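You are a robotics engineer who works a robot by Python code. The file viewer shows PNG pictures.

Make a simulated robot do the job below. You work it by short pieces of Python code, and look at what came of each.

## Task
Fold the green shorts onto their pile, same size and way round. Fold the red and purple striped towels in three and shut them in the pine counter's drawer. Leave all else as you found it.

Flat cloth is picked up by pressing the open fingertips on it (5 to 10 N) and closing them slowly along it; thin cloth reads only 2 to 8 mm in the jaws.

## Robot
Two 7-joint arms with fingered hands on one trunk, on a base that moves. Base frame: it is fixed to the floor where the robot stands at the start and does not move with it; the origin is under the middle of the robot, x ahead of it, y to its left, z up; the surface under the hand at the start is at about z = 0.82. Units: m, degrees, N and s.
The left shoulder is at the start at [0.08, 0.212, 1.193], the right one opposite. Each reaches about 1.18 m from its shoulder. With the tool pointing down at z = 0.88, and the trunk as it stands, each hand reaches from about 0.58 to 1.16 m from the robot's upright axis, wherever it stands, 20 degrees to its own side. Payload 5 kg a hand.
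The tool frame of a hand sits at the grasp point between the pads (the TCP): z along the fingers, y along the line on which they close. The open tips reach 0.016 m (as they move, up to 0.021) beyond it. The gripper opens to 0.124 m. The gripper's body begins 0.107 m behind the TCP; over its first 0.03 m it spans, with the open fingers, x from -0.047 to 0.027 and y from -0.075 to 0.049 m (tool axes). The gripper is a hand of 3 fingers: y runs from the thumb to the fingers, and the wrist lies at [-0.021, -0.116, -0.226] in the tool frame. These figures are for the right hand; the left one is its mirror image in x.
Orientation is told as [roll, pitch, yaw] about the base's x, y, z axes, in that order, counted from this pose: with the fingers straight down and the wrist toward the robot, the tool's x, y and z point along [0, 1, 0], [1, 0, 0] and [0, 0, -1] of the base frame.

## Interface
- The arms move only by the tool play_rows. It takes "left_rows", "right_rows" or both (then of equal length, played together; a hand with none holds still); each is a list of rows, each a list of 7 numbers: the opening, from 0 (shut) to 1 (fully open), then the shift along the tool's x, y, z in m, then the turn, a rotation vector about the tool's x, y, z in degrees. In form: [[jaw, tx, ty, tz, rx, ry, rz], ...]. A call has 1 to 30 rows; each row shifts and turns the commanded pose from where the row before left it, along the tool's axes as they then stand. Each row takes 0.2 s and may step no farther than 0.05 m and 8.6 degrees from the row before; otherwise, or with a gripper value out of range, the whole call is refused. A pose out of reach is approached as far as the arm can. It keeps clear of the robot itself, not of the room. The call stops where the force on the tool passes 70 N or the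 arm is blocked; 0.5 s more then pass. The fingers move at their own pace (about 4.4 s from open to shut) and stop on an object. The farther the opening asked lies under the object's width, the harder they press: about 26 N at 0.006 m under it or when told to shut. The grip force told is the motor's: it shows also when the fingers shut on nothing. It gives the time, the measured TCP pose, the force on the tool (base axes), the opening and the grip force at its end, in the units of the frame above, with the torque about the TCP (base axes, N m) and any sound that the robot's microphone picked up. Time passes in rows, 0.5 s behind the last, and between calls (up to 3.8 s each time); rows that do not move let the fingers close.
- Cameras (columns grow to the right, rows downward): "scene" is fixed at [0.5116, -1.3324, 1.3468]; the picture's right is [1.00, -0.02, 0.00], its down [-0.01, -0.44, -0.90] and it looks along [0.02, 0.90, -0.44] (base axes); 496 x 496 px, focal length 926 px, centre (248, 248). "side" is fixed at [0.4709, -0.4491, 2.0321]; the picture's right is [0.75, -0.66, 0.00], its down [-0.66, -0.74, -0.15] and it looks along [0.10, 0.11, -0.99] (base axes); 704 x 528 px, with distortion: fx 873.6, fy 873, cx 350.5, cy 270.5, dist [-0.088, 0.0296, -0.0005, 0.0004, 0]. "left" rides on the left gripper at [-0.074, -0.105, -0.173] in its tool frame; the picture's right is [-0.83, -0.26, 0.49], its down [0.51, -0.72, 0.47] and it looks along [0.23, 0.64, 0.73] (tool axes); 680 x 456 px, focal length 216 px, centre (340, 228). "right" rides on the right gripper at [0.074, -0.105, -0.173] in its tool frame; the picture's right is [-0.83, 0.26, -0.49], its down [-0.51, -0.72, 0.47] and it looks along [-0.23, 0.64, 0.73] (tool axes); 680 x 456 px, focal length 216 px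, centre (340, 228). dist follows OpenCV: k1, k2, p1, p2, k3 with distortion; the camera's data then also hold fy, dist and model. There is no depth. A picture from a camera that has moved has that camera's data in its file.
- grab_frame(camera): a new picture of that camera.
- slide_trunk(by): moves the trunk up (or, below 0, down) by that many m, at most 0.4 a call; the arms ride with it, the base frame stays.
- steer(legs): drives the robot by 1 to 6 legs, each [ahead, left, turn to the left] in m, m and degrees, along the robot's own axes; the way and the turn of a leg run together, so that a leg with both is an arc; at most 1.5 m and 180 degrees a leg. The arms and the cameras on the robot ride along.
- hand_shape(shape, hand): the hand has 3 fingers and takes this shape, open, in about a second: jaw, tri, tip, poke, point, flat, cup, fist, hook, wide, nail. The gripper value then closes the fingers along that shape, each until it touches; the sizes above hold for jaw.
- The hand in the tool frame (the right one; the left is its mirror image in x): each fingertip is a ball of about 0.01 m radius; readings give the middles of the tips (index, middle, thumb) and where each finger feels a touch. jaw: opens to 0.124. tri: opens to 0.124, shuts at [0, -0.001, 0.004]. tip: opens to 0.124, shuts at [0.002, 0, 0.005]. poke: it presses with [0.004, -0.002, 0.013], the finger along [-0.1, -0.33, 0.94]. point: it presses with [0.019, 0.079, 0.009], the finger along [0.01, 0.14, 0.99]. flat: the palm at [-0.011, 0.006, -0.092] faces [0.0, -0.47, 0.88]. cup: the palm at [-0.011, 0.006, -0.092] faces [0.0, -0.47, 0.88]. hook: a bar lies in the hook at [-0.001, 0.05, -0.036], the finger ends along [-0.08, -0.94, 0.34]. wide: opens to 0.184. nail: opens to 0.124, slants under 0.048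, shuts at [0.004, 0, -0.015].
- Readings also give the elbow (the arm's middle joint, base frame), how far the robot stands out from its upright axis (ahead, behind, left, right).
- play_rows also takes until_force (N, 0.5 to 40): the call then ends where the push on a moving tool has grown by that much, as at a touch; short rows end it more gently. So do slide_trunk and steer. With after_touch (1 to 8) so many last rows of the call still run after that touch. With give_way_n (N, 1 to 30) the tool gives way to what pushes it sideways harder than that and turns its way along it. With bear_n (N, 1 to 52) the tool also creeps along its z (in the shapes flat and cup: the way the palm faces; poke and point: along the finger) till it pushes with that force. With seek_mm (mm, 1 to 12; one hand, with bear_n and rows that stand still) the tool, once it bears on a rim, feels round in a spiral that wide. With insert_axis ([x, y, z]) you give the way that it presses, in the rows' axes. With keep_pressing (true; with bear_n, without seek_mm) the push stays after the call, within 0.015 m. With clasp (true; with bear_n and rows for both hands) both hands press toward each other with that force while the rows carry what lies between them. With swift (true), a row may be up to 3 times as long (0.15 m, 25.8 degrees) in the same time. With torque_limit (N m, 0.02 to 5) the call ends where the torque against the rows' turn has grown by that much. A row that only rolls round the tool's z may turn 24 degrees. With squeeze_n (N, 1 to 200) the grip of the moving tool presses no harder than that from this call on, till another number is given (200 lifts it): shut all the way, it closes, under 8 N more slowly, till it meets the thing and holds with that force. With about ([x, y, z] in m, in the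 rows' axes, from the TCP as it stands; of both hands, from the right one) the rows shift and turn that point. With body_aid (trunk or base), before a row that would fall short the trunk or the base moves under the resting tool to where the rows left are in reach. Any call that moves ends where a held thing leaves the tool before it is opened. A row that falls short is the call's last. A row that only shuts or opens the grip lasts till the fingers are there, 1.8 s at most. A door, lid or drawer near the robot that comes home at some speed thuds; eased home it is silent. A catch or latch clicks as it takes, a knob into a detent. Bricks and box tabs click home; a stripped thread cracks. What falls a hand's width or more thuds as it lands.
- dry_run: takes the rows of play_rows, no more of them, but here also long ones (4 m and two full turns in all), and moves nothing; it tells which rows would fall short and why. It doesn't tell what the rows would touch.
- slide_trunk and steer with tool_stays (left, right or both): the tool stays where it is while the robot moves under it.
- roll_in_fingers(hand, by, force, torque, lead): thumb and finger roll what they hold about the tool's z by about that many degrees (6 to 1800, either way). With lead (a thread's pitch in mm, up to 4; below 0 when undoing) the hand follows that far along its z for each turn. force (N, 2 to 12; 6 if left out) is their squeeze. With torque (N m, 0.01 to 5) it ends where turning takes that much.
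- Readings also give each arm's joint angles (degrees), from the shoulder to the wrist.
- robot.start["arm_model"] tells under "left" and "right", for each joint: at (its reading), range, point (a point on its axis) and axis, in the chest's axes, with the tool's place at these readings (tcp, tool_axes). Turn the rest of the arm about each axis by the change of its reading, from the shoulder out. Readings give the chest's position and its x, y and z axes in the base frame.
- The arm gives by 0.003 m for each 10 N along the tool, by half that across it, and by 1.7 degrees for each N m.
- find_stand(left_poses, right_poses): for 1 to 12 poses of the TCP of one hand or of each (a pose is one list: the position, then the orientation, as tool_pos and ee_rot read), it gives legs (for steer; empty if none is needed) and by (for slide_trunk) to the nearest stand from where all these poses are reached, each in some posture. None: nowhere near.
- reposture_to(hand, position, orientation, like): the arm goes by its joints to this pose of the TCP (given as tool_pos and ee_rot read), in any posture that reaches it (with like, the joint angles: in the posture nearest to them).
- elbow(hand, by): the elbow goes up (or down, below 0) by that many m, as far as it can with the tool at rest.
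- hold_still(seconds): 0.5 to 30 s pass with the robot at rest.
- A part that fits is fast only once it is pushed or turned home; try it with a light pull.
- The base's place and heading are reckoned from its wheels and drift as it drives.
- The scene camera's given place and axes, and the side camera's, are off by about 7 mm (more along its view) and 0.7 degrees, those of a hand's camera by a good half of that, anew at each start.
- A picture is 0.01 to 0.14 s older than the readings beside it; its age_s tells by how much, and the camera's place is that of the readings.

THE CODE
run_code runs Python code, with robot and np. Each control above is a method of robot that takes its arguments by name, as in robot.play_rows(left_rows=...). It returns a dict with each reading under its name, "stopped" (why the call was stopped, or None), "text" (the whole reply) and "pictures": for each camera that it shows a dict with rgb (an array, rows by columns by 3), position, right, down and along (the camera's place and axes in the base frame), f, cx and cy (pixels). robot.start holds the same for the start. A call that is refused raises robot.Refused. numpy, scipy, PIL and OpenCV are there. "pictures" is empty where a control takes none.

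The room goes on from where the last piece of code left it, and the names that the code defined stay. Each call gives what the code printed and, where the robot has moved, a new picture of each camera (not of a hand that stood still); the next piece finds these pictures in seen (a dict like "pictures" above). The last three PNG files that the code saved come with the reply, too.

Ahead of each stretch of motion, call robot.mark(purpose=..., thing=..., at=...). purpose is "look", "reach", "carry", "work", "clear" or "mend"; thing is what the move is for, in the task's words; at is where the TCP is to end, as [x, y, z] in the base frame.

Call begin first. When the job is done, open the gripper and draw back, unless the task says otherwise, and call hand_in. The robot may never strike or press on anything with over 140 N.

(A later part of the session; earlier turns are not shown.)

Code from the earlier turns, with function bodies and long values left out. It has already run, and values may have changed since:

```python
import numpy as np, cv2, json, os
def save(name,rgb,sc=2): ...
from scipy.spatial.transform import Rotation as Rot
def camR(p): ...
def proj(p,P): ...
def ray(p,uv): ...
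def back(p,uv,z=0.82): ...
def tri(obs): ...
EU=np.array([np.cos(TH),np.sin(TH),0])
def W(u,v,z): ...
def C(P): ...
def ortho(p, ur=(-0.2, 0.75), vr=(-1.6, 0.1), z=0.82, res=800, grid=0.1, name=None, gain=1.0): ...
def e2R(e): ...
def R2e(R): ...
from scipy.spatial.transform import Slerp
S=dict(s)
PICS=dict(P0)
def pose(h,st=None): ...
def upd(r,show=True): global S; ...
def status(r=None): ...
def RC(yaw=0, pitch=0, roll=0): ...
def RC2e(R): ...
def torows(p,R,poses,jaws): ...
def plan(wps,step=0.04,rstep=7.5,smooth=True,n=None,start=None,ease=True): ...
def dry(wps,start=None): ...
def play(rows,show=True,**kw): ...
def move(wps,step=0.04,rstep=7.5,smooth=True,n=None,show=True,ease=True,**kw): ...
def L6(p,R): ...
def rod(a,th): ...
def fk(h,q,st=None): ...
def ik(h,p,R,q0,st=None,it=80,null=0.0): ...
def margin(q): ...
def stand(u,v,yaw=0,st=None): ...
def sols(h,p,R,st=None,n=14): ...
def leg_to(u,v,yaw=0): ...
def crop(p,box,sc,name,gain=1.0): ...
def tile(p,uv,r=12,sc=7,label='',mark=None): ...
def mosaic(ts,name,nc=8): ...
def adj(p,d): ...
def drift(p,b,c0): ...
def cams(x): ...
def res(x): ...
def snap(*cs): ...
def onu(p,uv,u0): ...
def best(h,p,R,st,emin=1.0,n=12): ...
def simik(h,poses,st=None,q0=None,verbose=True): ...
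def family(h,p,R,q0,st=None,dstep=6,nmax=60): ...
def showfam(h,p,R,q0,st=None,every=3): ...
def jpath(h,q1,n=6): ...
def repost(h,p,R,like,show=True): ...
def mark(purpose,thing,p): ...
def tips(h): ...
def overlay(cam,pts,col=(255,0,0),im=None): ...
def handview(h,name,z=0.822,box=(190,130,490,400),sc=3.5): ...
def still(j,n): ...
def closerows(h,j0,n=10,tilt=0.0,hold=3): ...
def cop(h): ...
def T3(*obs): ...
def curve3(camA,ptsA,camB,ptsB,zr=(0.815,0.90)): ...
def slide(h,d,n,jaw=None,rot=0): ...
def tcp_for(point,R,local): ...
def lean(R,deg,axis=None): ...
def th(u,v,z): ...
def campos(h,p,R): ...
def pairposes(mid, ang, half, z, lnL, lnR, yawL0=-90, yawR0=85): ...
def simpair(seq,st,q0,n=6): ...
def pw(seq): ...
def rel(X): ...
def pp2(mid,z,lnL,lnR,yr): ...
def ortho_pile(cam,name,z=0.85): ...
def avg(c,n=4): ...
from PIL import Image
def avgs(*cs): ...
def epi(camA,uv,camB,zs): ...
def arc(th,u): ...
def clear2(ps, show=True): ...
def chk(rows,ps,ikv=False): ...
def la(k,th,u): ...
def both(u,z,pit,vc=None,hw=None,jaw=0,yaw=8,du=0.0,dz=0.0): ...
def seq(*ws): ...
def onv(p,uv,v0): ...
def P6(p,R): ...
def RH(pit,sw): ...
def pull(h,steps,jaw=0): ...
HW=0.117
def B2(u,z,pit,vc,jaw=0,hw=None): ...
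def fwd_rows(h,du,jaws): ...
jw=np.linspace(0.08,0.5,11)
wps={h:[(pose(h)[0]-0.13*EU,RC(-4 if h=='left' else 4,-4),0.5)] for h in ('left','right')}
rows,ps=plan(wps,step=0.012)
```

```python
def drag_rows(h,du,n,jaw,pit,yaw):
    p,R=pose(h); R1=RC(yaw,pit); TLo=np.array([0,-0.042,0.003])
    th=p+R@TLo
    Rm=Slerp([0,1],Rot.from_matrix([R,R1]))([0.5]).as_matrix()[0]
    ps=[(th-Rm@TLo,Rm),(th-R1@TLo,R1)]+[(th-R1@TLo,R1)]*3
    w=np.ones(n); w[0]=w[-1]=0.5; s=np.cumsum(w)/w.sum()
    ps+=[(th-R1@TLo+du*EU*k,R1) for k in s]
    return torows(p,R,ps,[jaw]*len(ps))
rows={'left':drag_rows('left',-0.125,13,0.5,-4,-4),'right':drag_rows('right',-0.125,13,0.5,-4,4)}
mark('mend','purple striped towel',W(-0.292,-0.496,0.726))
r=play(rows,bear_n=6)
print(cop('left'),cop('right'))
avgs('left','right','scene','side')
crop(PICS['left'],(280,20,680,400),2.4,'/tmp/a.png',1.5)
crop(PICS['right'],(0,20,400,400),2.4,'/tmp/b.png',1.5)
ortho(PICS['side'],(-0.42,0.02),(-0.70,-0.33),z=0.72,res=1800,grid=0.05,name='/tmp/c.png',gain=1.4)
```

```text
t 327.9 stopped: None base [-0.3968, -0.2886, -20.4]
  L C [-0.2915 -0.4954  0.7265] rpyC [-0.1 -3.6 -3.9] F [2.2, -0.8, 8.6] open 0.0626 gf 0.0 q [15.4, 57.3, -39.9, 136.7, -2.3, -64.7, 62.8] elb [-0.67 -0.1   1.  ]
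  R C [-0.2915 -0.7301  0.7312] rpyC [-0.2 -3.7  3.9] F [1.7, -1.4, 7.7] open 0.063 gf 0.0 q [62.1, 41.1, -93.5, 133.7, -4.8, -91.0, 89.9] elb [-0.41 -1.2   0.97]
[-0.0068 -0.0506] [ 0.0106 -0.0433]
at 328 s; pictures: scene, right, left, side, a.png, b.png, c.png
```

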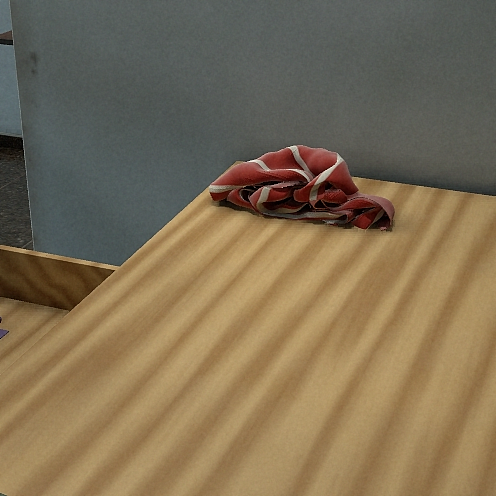

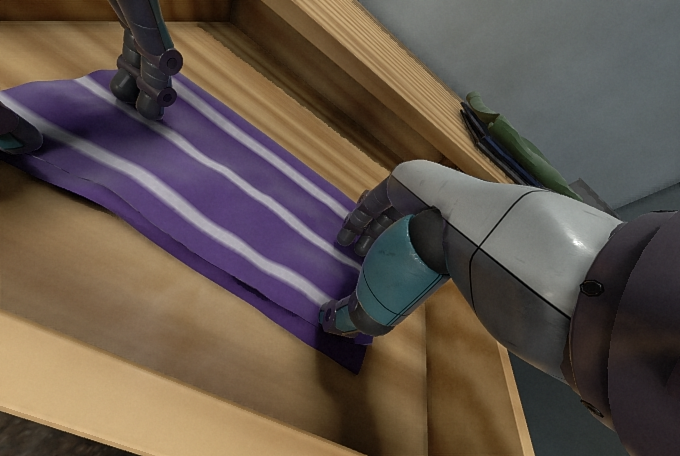

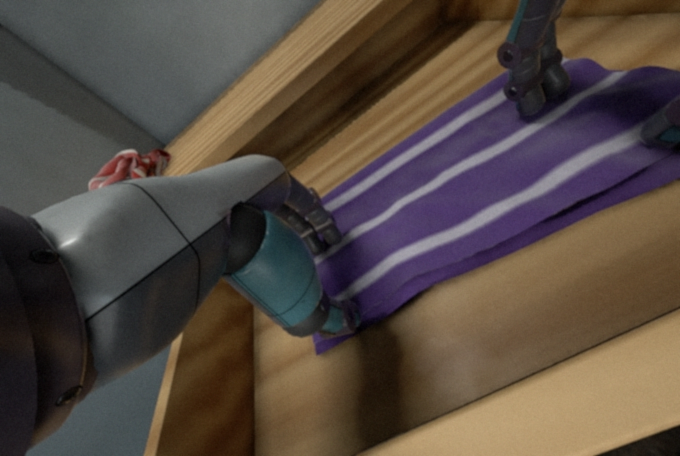

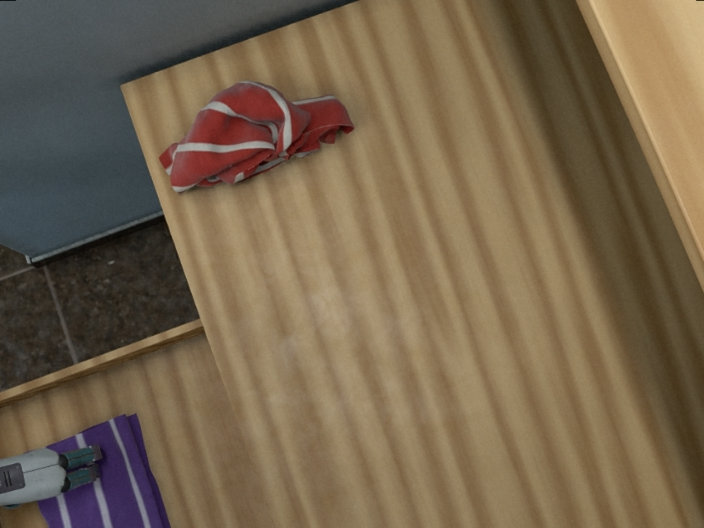

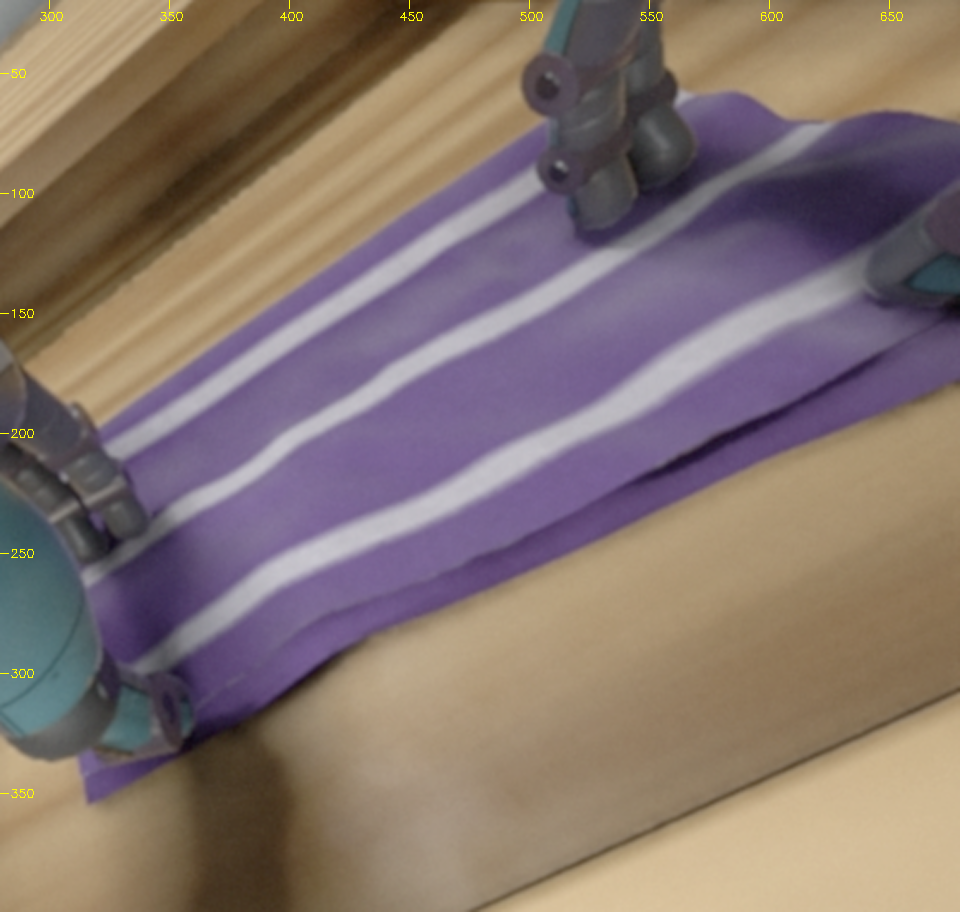

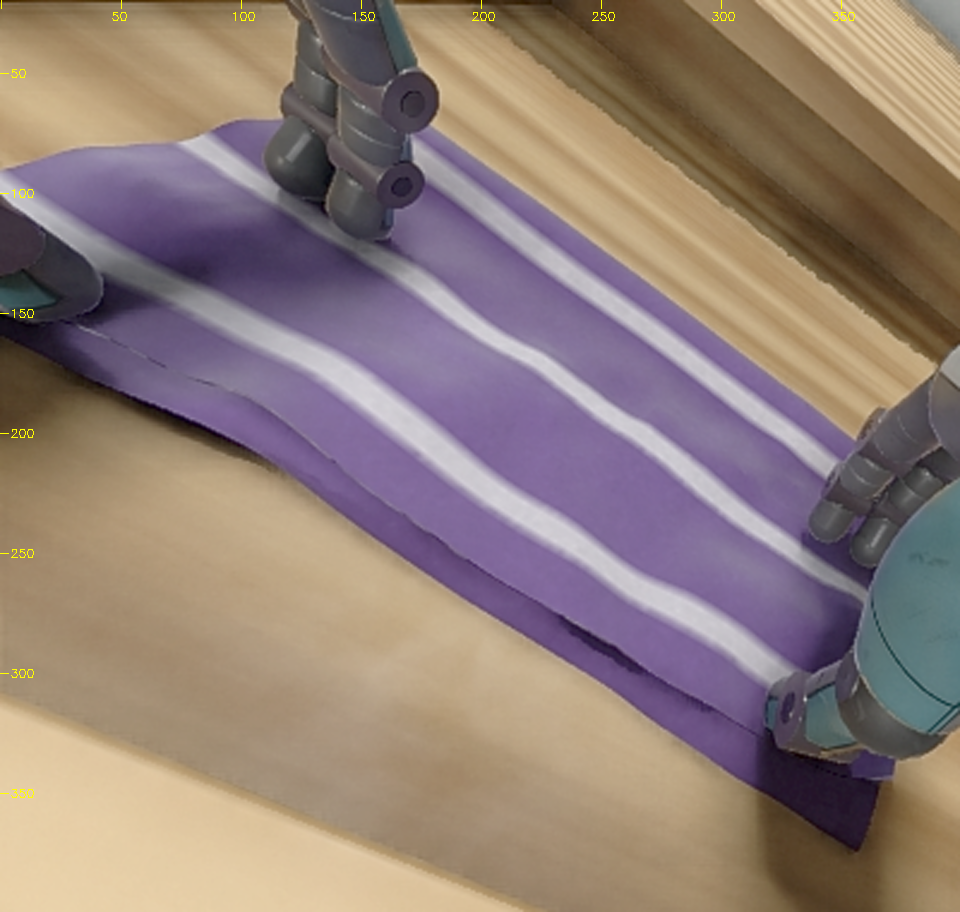

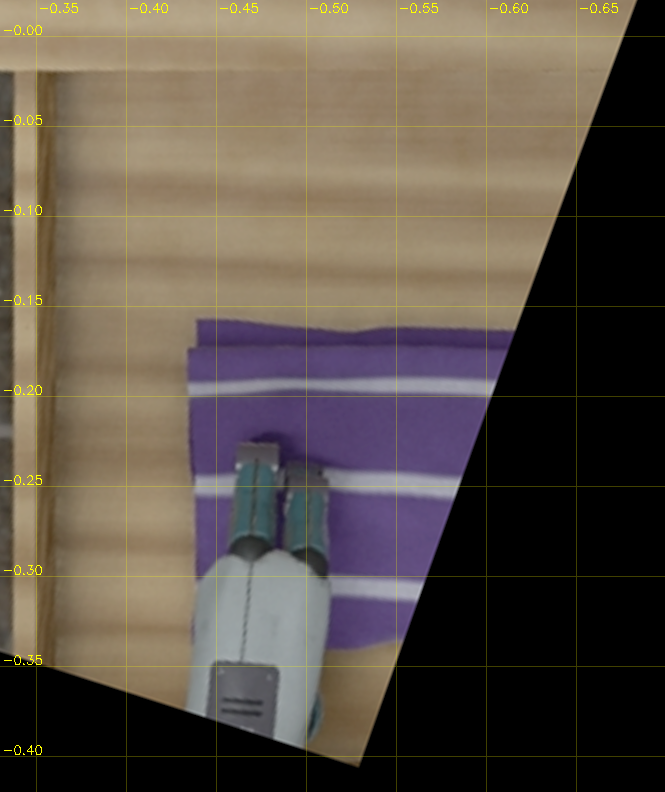

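```python
rows={'left':slide('left',(-0.026,0,0),4),'right':slide('right',(-0.019,0,0),4)}
mark('work','purple striped towel',W(-0.318,-0.496,0.726))
r=play(rows,bear_n=6)
avgs('side','scene')
```

```text
t 329.2 stopped: None base [-0.3968, -0.2886, -20.4]
  L C [-0.3173 -0.4957  0.7264] rpyC [-0.2 -3.7 -3.9] F [2.5, -0.8, 8.4] open 0.0621 gf 0.1 q [11.7, 58.4, -39.6, 138.7, -5.5, -64.5, 64.6] elb [-0.69 -0.1   1.01]
  R C [-0.3102 -0.73    0.7317] rpyC [-0.2 -3.8  3.9] F [1.9, -0.7, 8.6] open 0.0621 gf 0.0 q [60.5, 41.0, -94.2, 135.1, -6.9, -92.5, 90.2] elb [-0.41 -1.2   0.97]
at 329 s; pictures: scene, right, left, side
```

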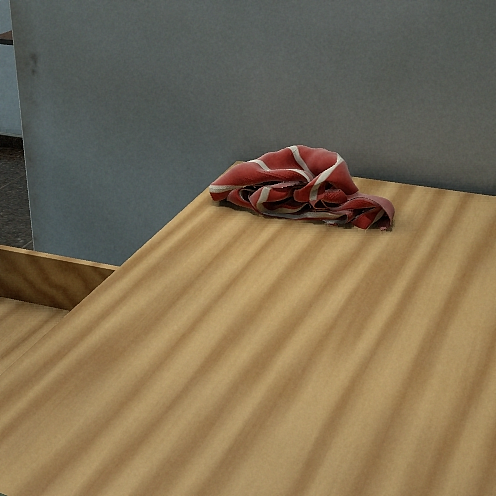

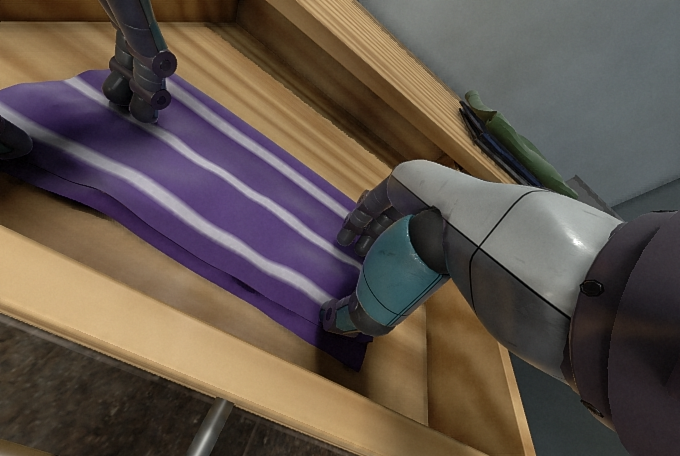

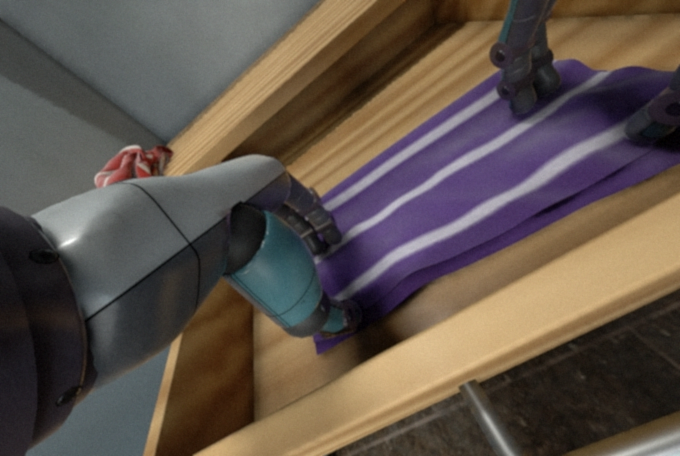

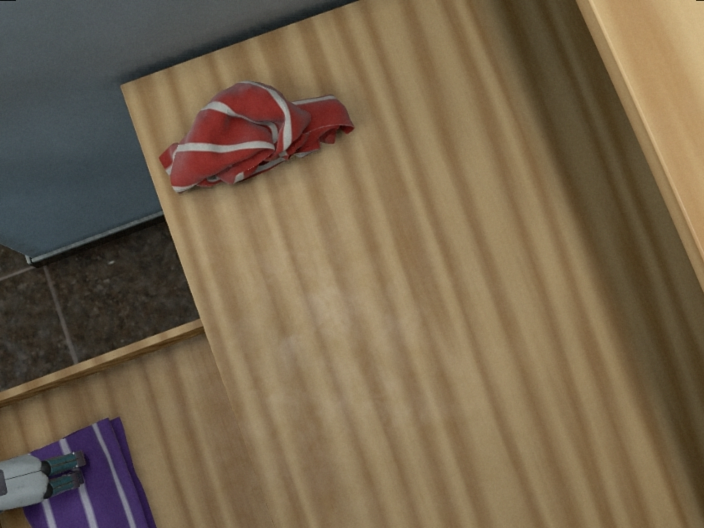

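```python
wps={'left':[(W(-0.305,-0.496,0.755),RC(-4,-6),0.5),(W(-0.20,-0.46,0.87),RC(0,-25),0.5),(W(-0.07,-0.30,0.97),RC(12,-25),0.45),(W(-0.01,-0.19,0.985),RC(18,-18),0.45)],
     'right':[(W(-0.298,-0.73,0.76),RC(4,-6),0.5),(W(-0.19,-0.735,0.87),RC(5,-22),0.5),(W(-0.06,-0.74,0.97),RC(8,-20,12),0.45),(W(0.02,-0.74,1.02),RC(10,-15,22),0.42)]}
rows,ps=plan(wps,step=0.04); chk(rows,ps,True)
```

```text
15 rows: ['every row is in reach']
min hand clearance 0.053
    l [ 12.  59. -39. 140.  -5. -65.  65.] 0.0 [-0.68 -0.1   1.01]
    l [ 14.  61. -32. 144. -10. -64.  69.] 0.0 [-0.67 -0.08  1.03]
    l [ 21.  63. -26. 142.  -5. -65.  69.] 0.0 [-0.64 -0.08  1.04]
    l [ 26.  70. -19. 135.   8. -63.  70.] 0.0 [-0.62 -0.05  1.1 ]
    l [ 33.  73. -18. 124.  22. -60.  65.] 0.0 [-0.6  -0.04  1.14]
    l [ 39.  73. -19. 116.  29. -59.  59.] 0.0 [-0.59 -0.04  1.14]
left q end [ 39.  73. -19. 116.  29. -59.  59.] elbow v -0.1 -0.04 zmin 1.01 err 0.0
    r [ 62.  41. -94. 137.  -7. -94.  90.] 0.0 [-0.41 -1.2   0.97]
    r [ 68.  43. -90. 140.  -9. -94.  87.] 0.0 [-0.38 -1.21  1.01]
    r [ 75.  46. -84. 139.  -3. -86.  85.] 0.0 [-0.36 -1.23  1.05]
    r [ 80.  49. -78. 134.  10. -73.  84.] 0.0 [-0.36 -1.25  1.1 ]
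    r [ 87.  51. -74. 125.  27. -58.  78.] 0.0 [-0.34 -1.26  1.13]
    r [ 90.  50. -73. 118.  38. -51.  73.] 0.0 [-0.33 -1.26  1.15]
right q end [ 90.  50. -73. 118.  38. -51.  73.] elbow v -1.26 -1.2 zmin 0.97 err 0.0
at 329 s; pictures: scene, side
```

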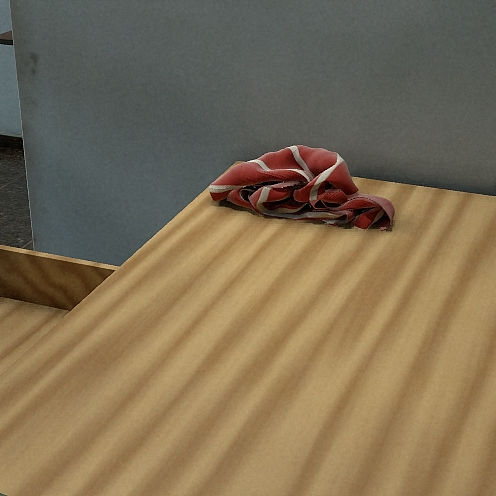

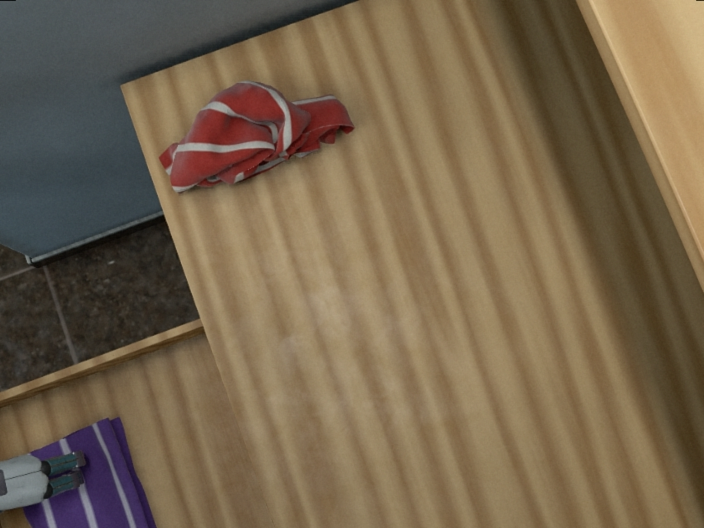

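```python
mark('clear','purple striped towel',W(-0.20,-0.46,0.87))
r=play({h:rows[h][:6] for h in rows},show=False)
avgs('left','right'); PL,PR=PICS['left'],PICS['right']
mark('reach','red striped towel',W(-0.01,-0.19,0.985))
r=play({h:rows[h][6:] for h in rows})
avgs('left','right','side','scene')
crop(PICS['left'],(200,150,480,420),3.6,'/tmp/a.png',1.3)
crop(PICS['side'],(0,380,220,528),4,'/tmp/b.png',1.4)
```

```text
t 333.3 stopped: None base [-0.3968, -0.2886, -20.4]
  L C [-0.0114 -0.19    0.9836] rpyC [  0.1 -17.9  17.6] F [0.3, 0.0, 0.2] open 0.0554 gf 0.1 q [38.2, 73.7, -18.7, 116.1, 29.7, -58.7, 58.7] elb [-0.59 -0.04  1.14]
  R C [ 0.0183 -0.7404  1.0186] rpyC [ 22.1 -15.5  10.1] F [-0.6, -0.1, 0.0] open 0.0514 gf 0.0 q [90.1, 50.7, -73.9, 118.8, 37.7, -50.6, 73.4] elb [-0.34 -1.26  1.15]
at 333 s; pictures: scene, right, left, side, a.png, b.png
```

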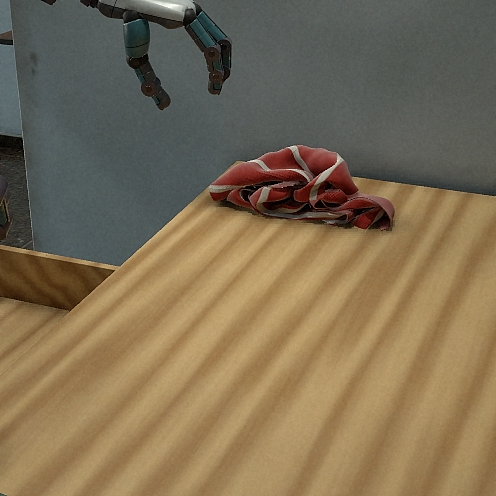

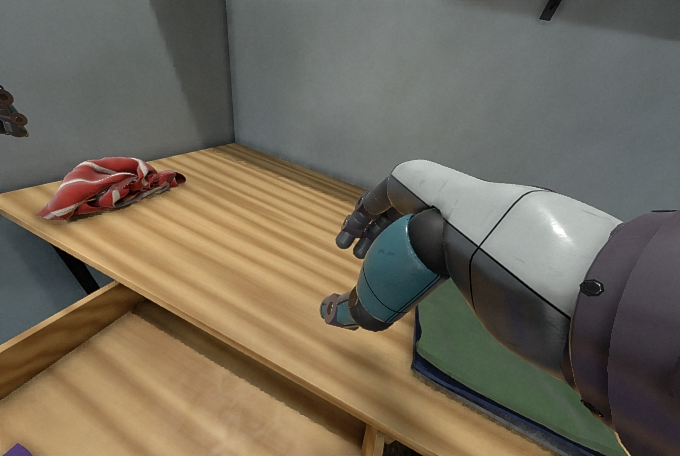

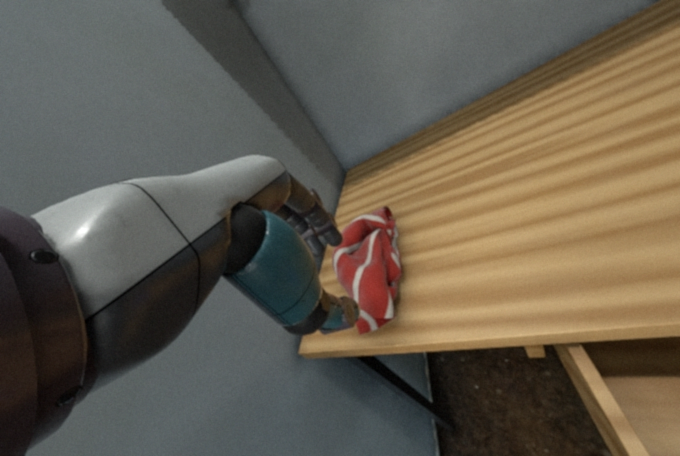

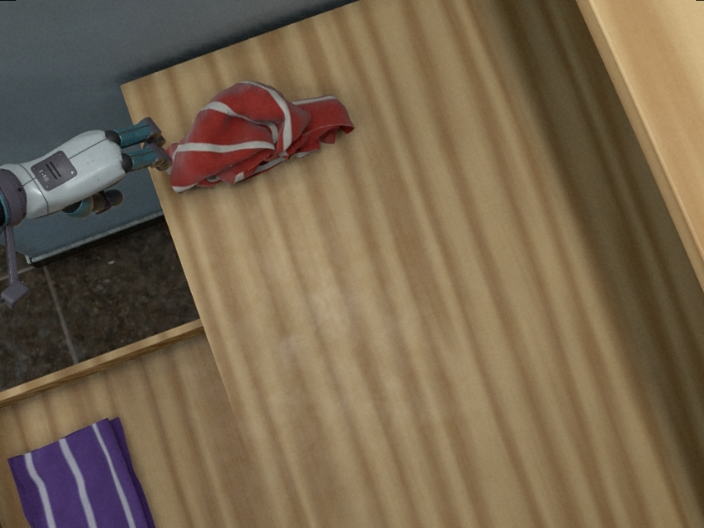

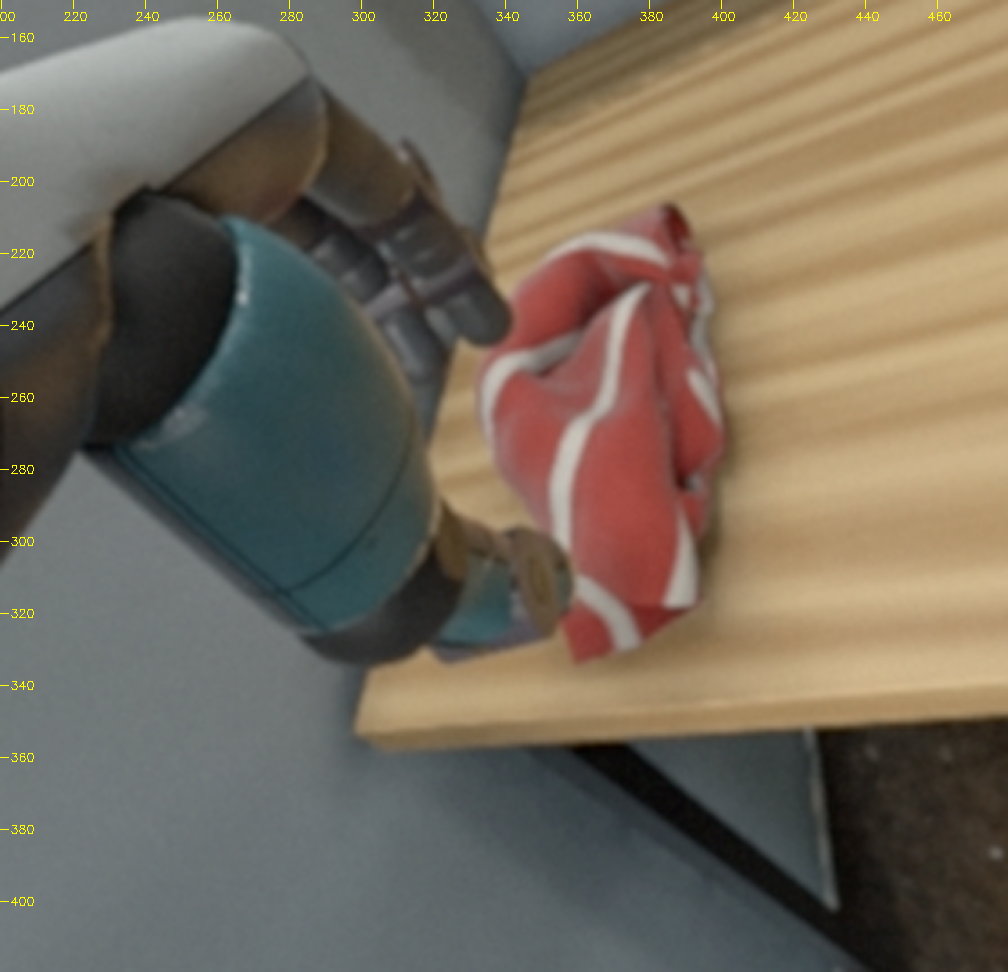

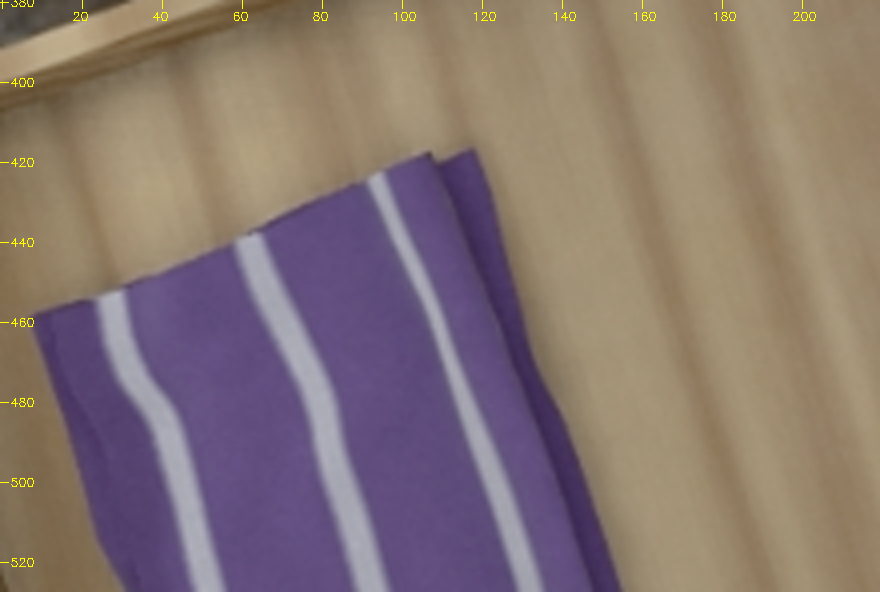

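```python
Z=(0.82,0.95)
print('S_b');curve3(PICS['side'],[(182,148),(200,146),(225,149),(250,145),(270,145)],PICS['scene'],[(248,161),(258,160),(268,169),(285,169),(298,170),(308,180)],zr=Z)
print('S_c');curve3(PICS['side'],[(205,107),(218,105),(232,113),(250,121),(268,124),(274,138)],PICS['scene'],[(290,147),(295,148),(298,158),(304,168),(313,178)],zr=Z)
print('S_d');curve3(PICS['side'],[(245,82),(265,90),(280,102),(287,120),(287,140),(284,150)],PICS['scene'],[(337,153),(340,159),(332,168),(322,177),(314,188),(312,200)],zr=Z)
print('S_c L');curve3(PICS['side'],[(205,107),(218,105),(232,113),(250,121),(268,124)],PICS['left'],[(335,270),(335,258),(340,250),(350,249),(360,243),(372,232)],zr=Z)
print('S_d L');curve3(PICS['side'],[(245,82),(265,90),(280,102),(287,120),(287,140)],PICS['left'],[(350,224),(358,218),(368,215),(378,218),(385,222),(388,232)],zr=Z)
```

```text
S_b
(182, 148) [ 0.055 -0.131  0.877] 8.0
(200, 146) [ 0.08  -0.14   0.885] 0.2
(225, 149) [ 0.11  -0.155  0.881] 0.2
(250, 145) [ 0.145 -0.164  0.888] 0.2
(270, 145) [ 0.17  -0.171  0.88 ] 0.2
S_c
(205, 107) [ 0.105 -0.092  0.891] 9.8
(218, 105) [ 0.123 -0.098  0.896] 0.0
(232, 113) [ 0.137 -0.115  0.896] 0.1
(250, 121) [ 0.156 -0.127  0.875] 0.2
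(268, 124) [ 0.178 -0.139  0.871] 5.4
(274, 138) [ 0.179 -0.164  0.88 ] 1.2
S_d
(245, 82) [ 0.169 -0.06   0.848] 0.2
(265, 90) [ 0.191 -0.093  0.877] 0.1
(280, 102) [ 0.203 -0.126  0.903] 0.1
(287, 120) [ 0.204 -0.151  0.896] 0.0
(287, 140) [ 0.194 -0.175  0.888] 0.1
(284, 150) [ 0.186 -0.183  0.875] 0.1
S_c L
(205, 107) [ 0.104 -0.085  0.875] 0.0
(218, 105) [ 0.122 -0.092  0.883] 0.1
(232, 113) [ 0.136 -0.107  0.874] 0.2
(250, 121) [ 0.156 -0.122  0.861] 0.1
(268, 124) [ 0.178 -0.132  0.852] 0.2
S_d L
(245, 82) [ 0.168 -0.084  0.907] 20.1
(265, 90) [ 0.19  -0.098  0.89 ] 7.2
(280, 102) [ 0.204 -0.119  0.883] 0.0
(287, 120) [ 0.204 -0.147  0.883] 0.2
(287, 140) [ 0.195 -0.17   0.872] 0.0
at 333 s; pictures: none, as the robot has not moved
```

```python
wps={'left':[(W(0.11,-0.145,0.965),RC(14,-8),0.55),(W(0.178,-0.122,0.915),RC(12,-1),0.55),(W(0.18,-0.122,0.858),RC(12,0),0.55)]}
rows,ps=plan(wps,step=0.028); chk(rows,ps,True)
o=simik('left',ps['left'],verbose=False)
if all(e[2][1]<-0.075 or e[2][0]<-0.52 for e in o):
    mark('reach','red striped towel',W(0.18,-0.122,0.858))
    r=play(rows)
    avgs('left','scene')
    crop(PICS['scene'],(200,90,420,240),4.5,'/tmp/a.png',1.5)
```

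```text
11 rows: ['every row is in reach']
min hand clearance 0.417
    l [ 42.  72. -20. 113.  32. -59.  55.] 0.0 [-0.58 -0.04  1.13]
    l [ 53.  65. -25. 102.  39. -61.  42.] 0.0 [-0.53 -0.07  1.1 ]
    l [ 62.  59. -28.  90.  43. -63.  31.] 0.0 [-0.47 -0.09  1.09]
    l [ 70.  52. -32.  75.  46. -63.  20.] 0.0 [-0.41 -0.13  1.08]
    l [ 73.  48. -33.  65.  47. -62.  14.] 0.0 [-0.38 -0.15  1.08]
    l [ 72.  46. -34.  62.  47. -59.  13.] 0.0002 [-0.38 -0.16  1.07]
    l [ 72.  46. -34.  62.  47. -59.  13.] 0.0002 [-0.38 -0.16  1.07]
left q end [ 72.  46. -34.  62.  47. -59.  13.] elbow v -0.16 -0.04 zmin 1.07 err 0.0002
t 336.2 stopped: None base [-0.3968, -0.2886, -20.4]
  L C [ 0.18   -0.1219  0.8584] rpyC [-0.2 -0.6 12.2] F [0.6, 0.1, 0.1] open 0.0658 gf 0.0 q [71.3, 45.8, -33.2, 61.9, 46.4, -58.3, 13.2] elb [-0.38 -0.16  1.06]
  R C [ 0.0176 -0.7399  1.0193] rpyC [ 22.1 -15.6  10. ] F [0.0, 0.0, -0.1] open 0.0514 gf 0.1 q [90.0, 50.7, -73.8, 118.9, 37.4, -50.7, 73.6] elb [-0.34 -1.26  1.15]
at 336 s; pictures: scene, left, side, a.png
```

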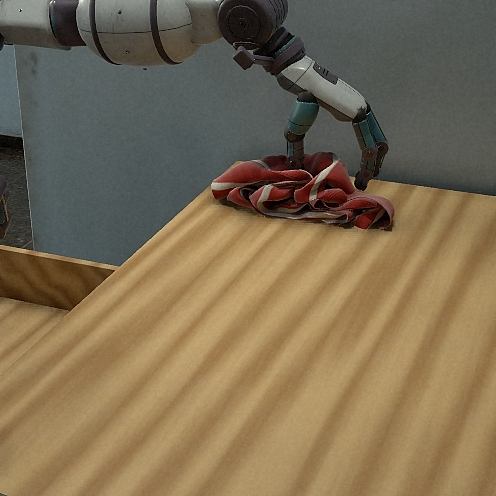

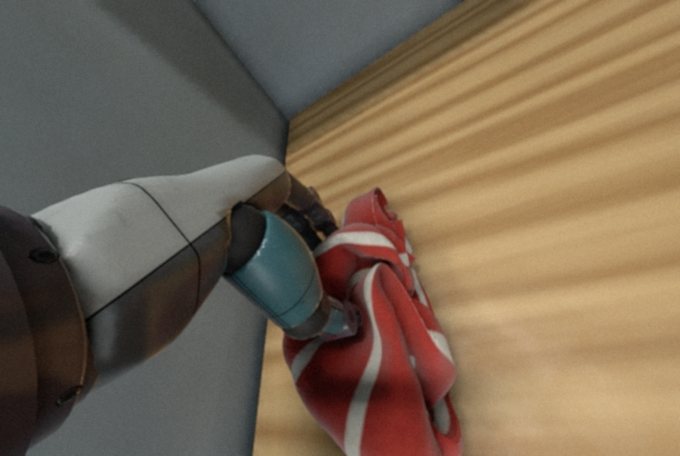

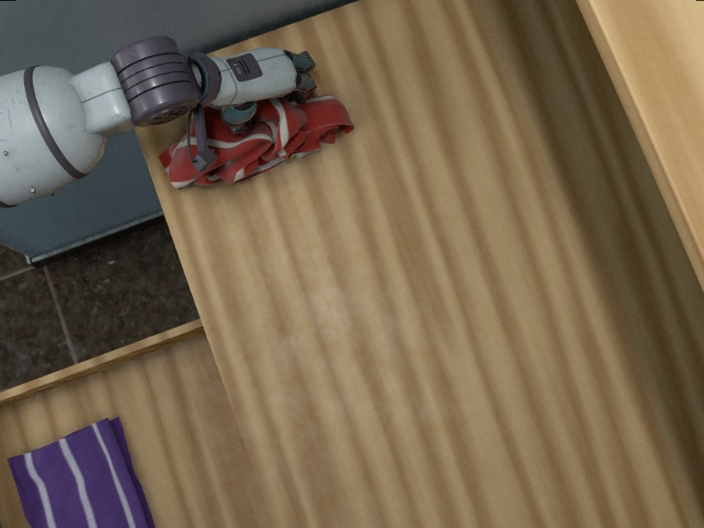

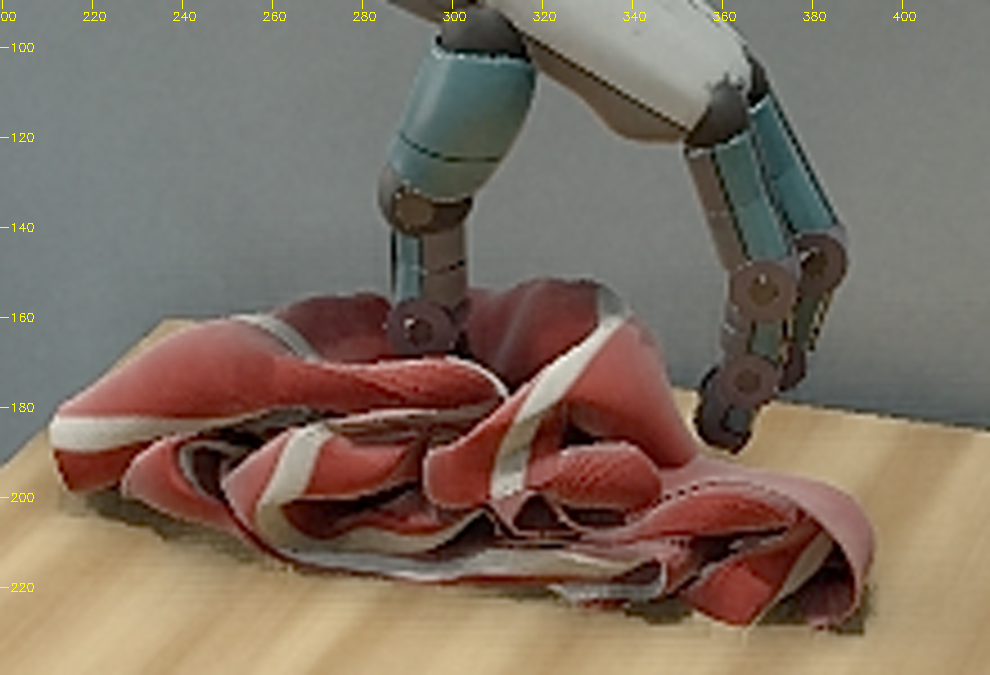

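```python
mark('work','red striped towel',W(0.18,-0.122,0.858))
r=play({'left':[[float(j),0,0,0,0,0,0] for j in np.linspace(0.5,0,8)]+still(0,2)})
wps={'left':[(W(0.18,-0.135,0.94),RC(11,-2),0),(W(0.19,-0.26,1.20),RC(0,-15),0),(W(0.21,-0.43,1.40),RC(-15,-30),0)]}
rows,ps=plan(wps,step=0.033); chk(rows,ps,True)
o=simik('left',ps['left'],verbose=False)
if S['left_opening']>0.002 and all(e[2][1]<-0.075 or e[2][0]<-0.52 for e in o):
    mark('carry','red striped towel',W(0.21,-0.43,1.40))
    r=play(rows)
```

```text
t 339.3 stopped: None base [-0.3968, -0.2886, -20.4]
  L C [ 0.1802 -0.1217  0.8583] rpyC [-0.1 -0.6 12.2] F [0.6, 0.0, 0.2] open 0.0098 gf 26.1 q [71.3, 45.8, -33.2, 61.9, 46.4, -58.3, 13.3] elb [-0.38 -0.16  1.06]
  R C [ 0.0178 -0.7398  1.019 ] rpyC [ 22.2 -15.6  10. ] F [-0.1, -0.2, -0.2] open 0.0514 gf 0.0 q [90.0, 50.7, -73.8, 118.9, 37.4, -50.7, 73.6] elb [-0.34 -1.26  1.15]
21 rows: ['every row is in reach']
min hand clearance 0.423
    l [ 72.  46. -33.  64.  46. -60.  14.] 0.0003 [-0.38 -0.16  1.07]
    l [ 76.  50. -32.  73.  48. -67.  15.] 0.0 [-0.38 -0.14  1.1 ]
    l [ 81.  50. -31.  81.  49. -71.  16.] 0.0 [-0.37 -0.14  1.13]
    l [ 88.  47. -30.  85.  49. -75.  15.] 0.0 [-0.34 -0.15  1.16]
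    l [ 95.  42. -30.  87.  51. -75.  14.] 0.0 [-0.3  -0.18  1.18]
    l [100.  36. -31.  85.  51. -73.  12.] 0.0002 [-0.26 -0.22  1.21]
    l [100.  36. -31.  85.  51. -73.  12.] 0.0002 [-0.26 -0.22  1.21]
left q end [100.  36. -31.  85.  51. -73.  12.] elbow v -0.22 -0.14 zmin 1.07 err 0.0003
t 344.0 stopped: None base [-0.3968, -0.2886, -20.3]
  L C [ 0.2134 -0.4299  1.4005] rpyC [  0.1 -29.8 -15.1] F [0.2, 0.1, -0.3] open 0.0046 gf 26.1 q [101.0, 35.8, -30.6, 84.5, 51.3, -73.5, 11.3] elb [-0.26 -0.22  1.22]
  R C [ 0.0179 -0.7399  1.0188] rpyC [ 22.2 -15.6  10. ] F [-0.4, -0.5, 0.0] open 0.0514 gf 0.1 q [90.2, 50.7, -73.7, 119.0, 37.5, -50.9, 73.6] elb [-0.34 -1.26  1.15]
at 344 s; pictures: scene, left, side
```

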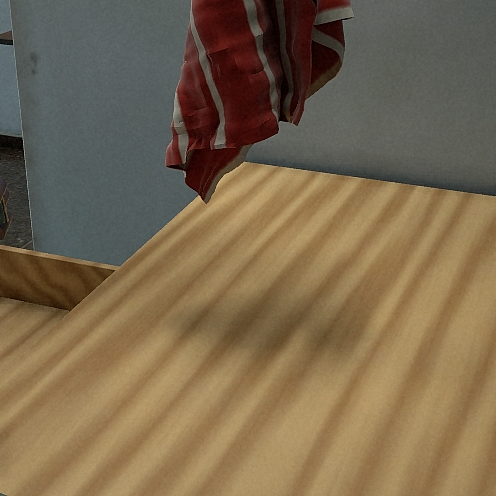

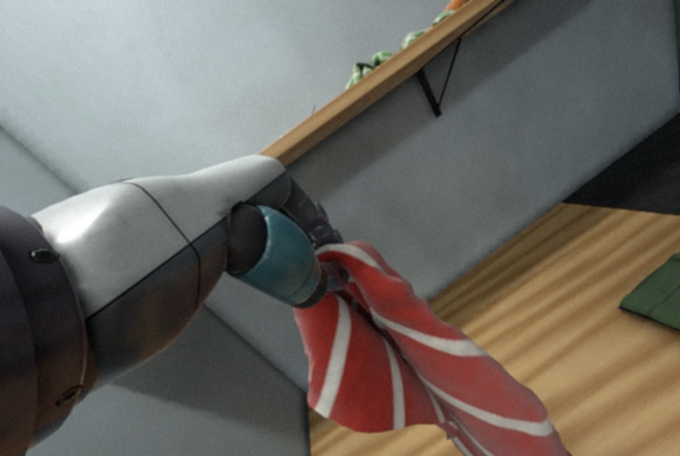

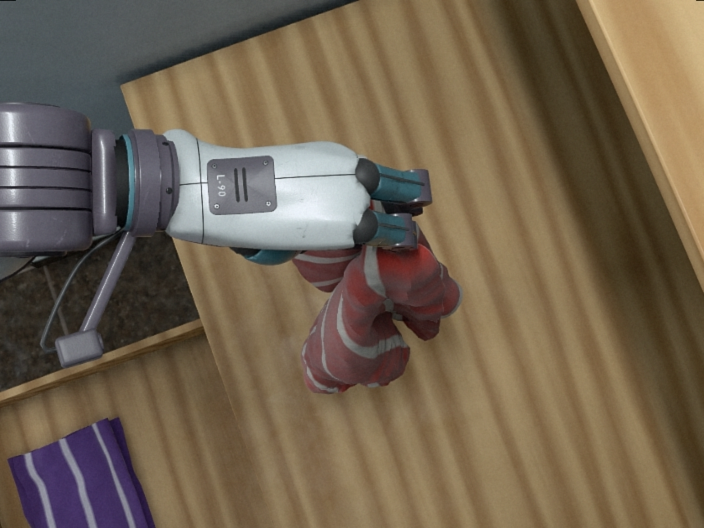

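```python
avgs('left','right','side','scene')
crop(PICS['scene'],(140,0,380,220),4.2,'/tmp/a.png',1.7)
Image.fromarray(PICS['right']['rgb']).save('/tmp/b.png')
crop(PICS['side'],(280,220,480,410),5,'/tmp/c.png',1.4)
```

```text
at 349 s; pictures: a.png, b.png, c.png
```

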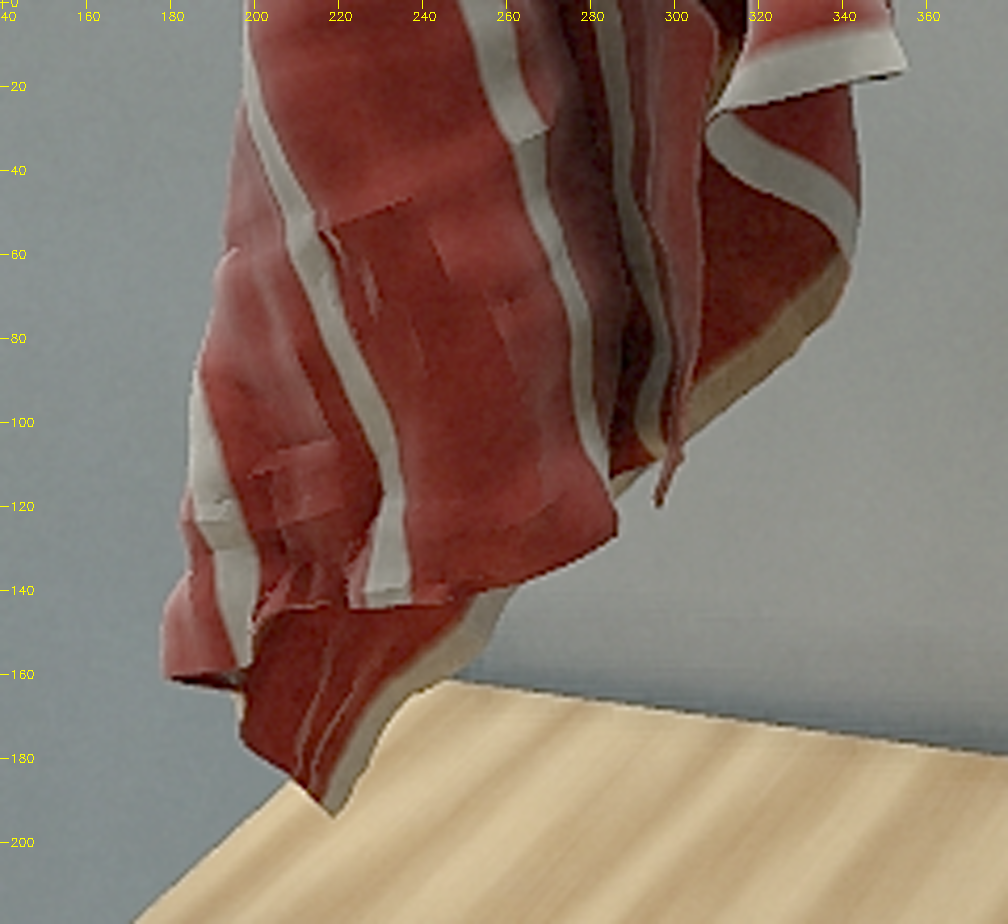

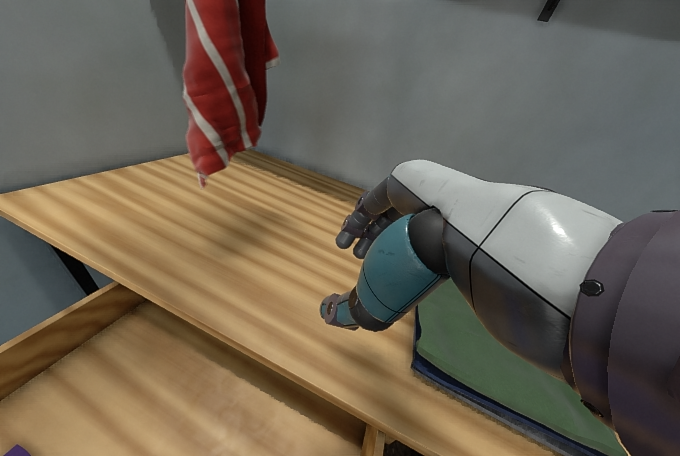

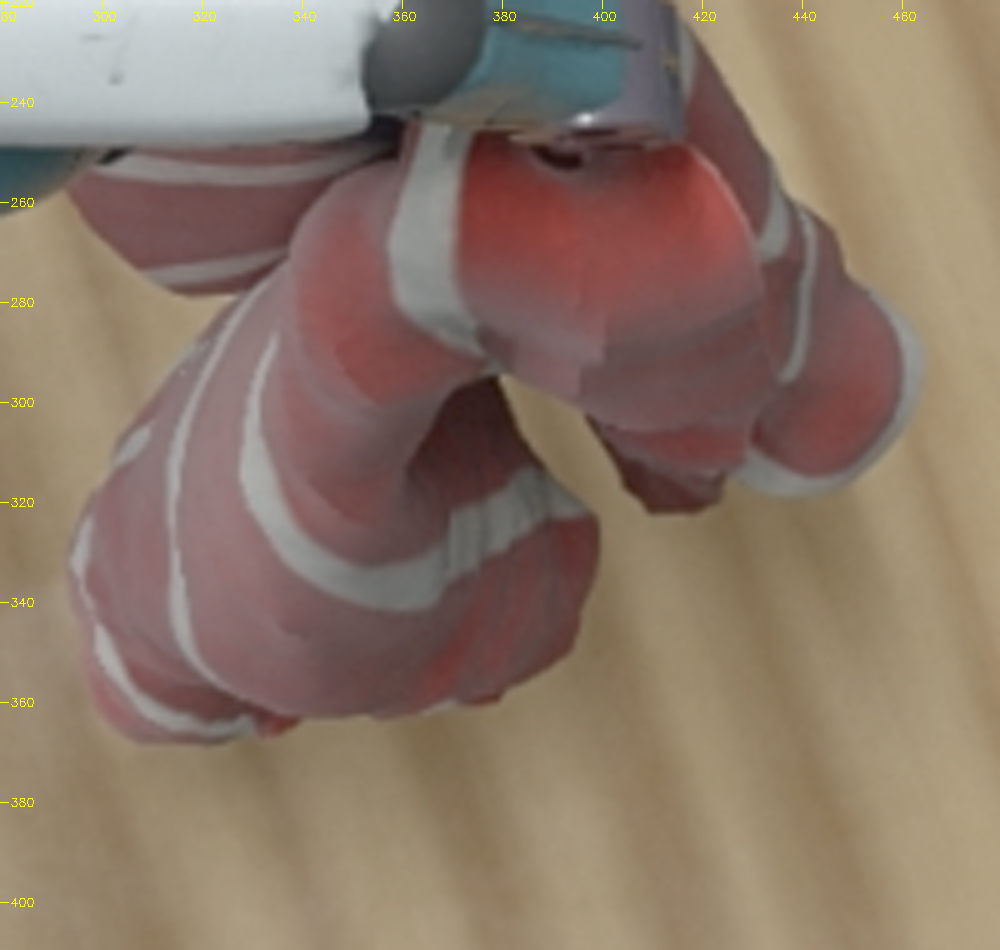

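```python
snap('scene','right','side','left')
crop(PICS['scene'],(160,90,320,210),6,'/tmp/a.png',1.7)
crop(PICS['right'],(170,90,290,200),8,'/tmp/b.png',1.6)
```

```text
at 349 s; pictures: a.png, b.png
```

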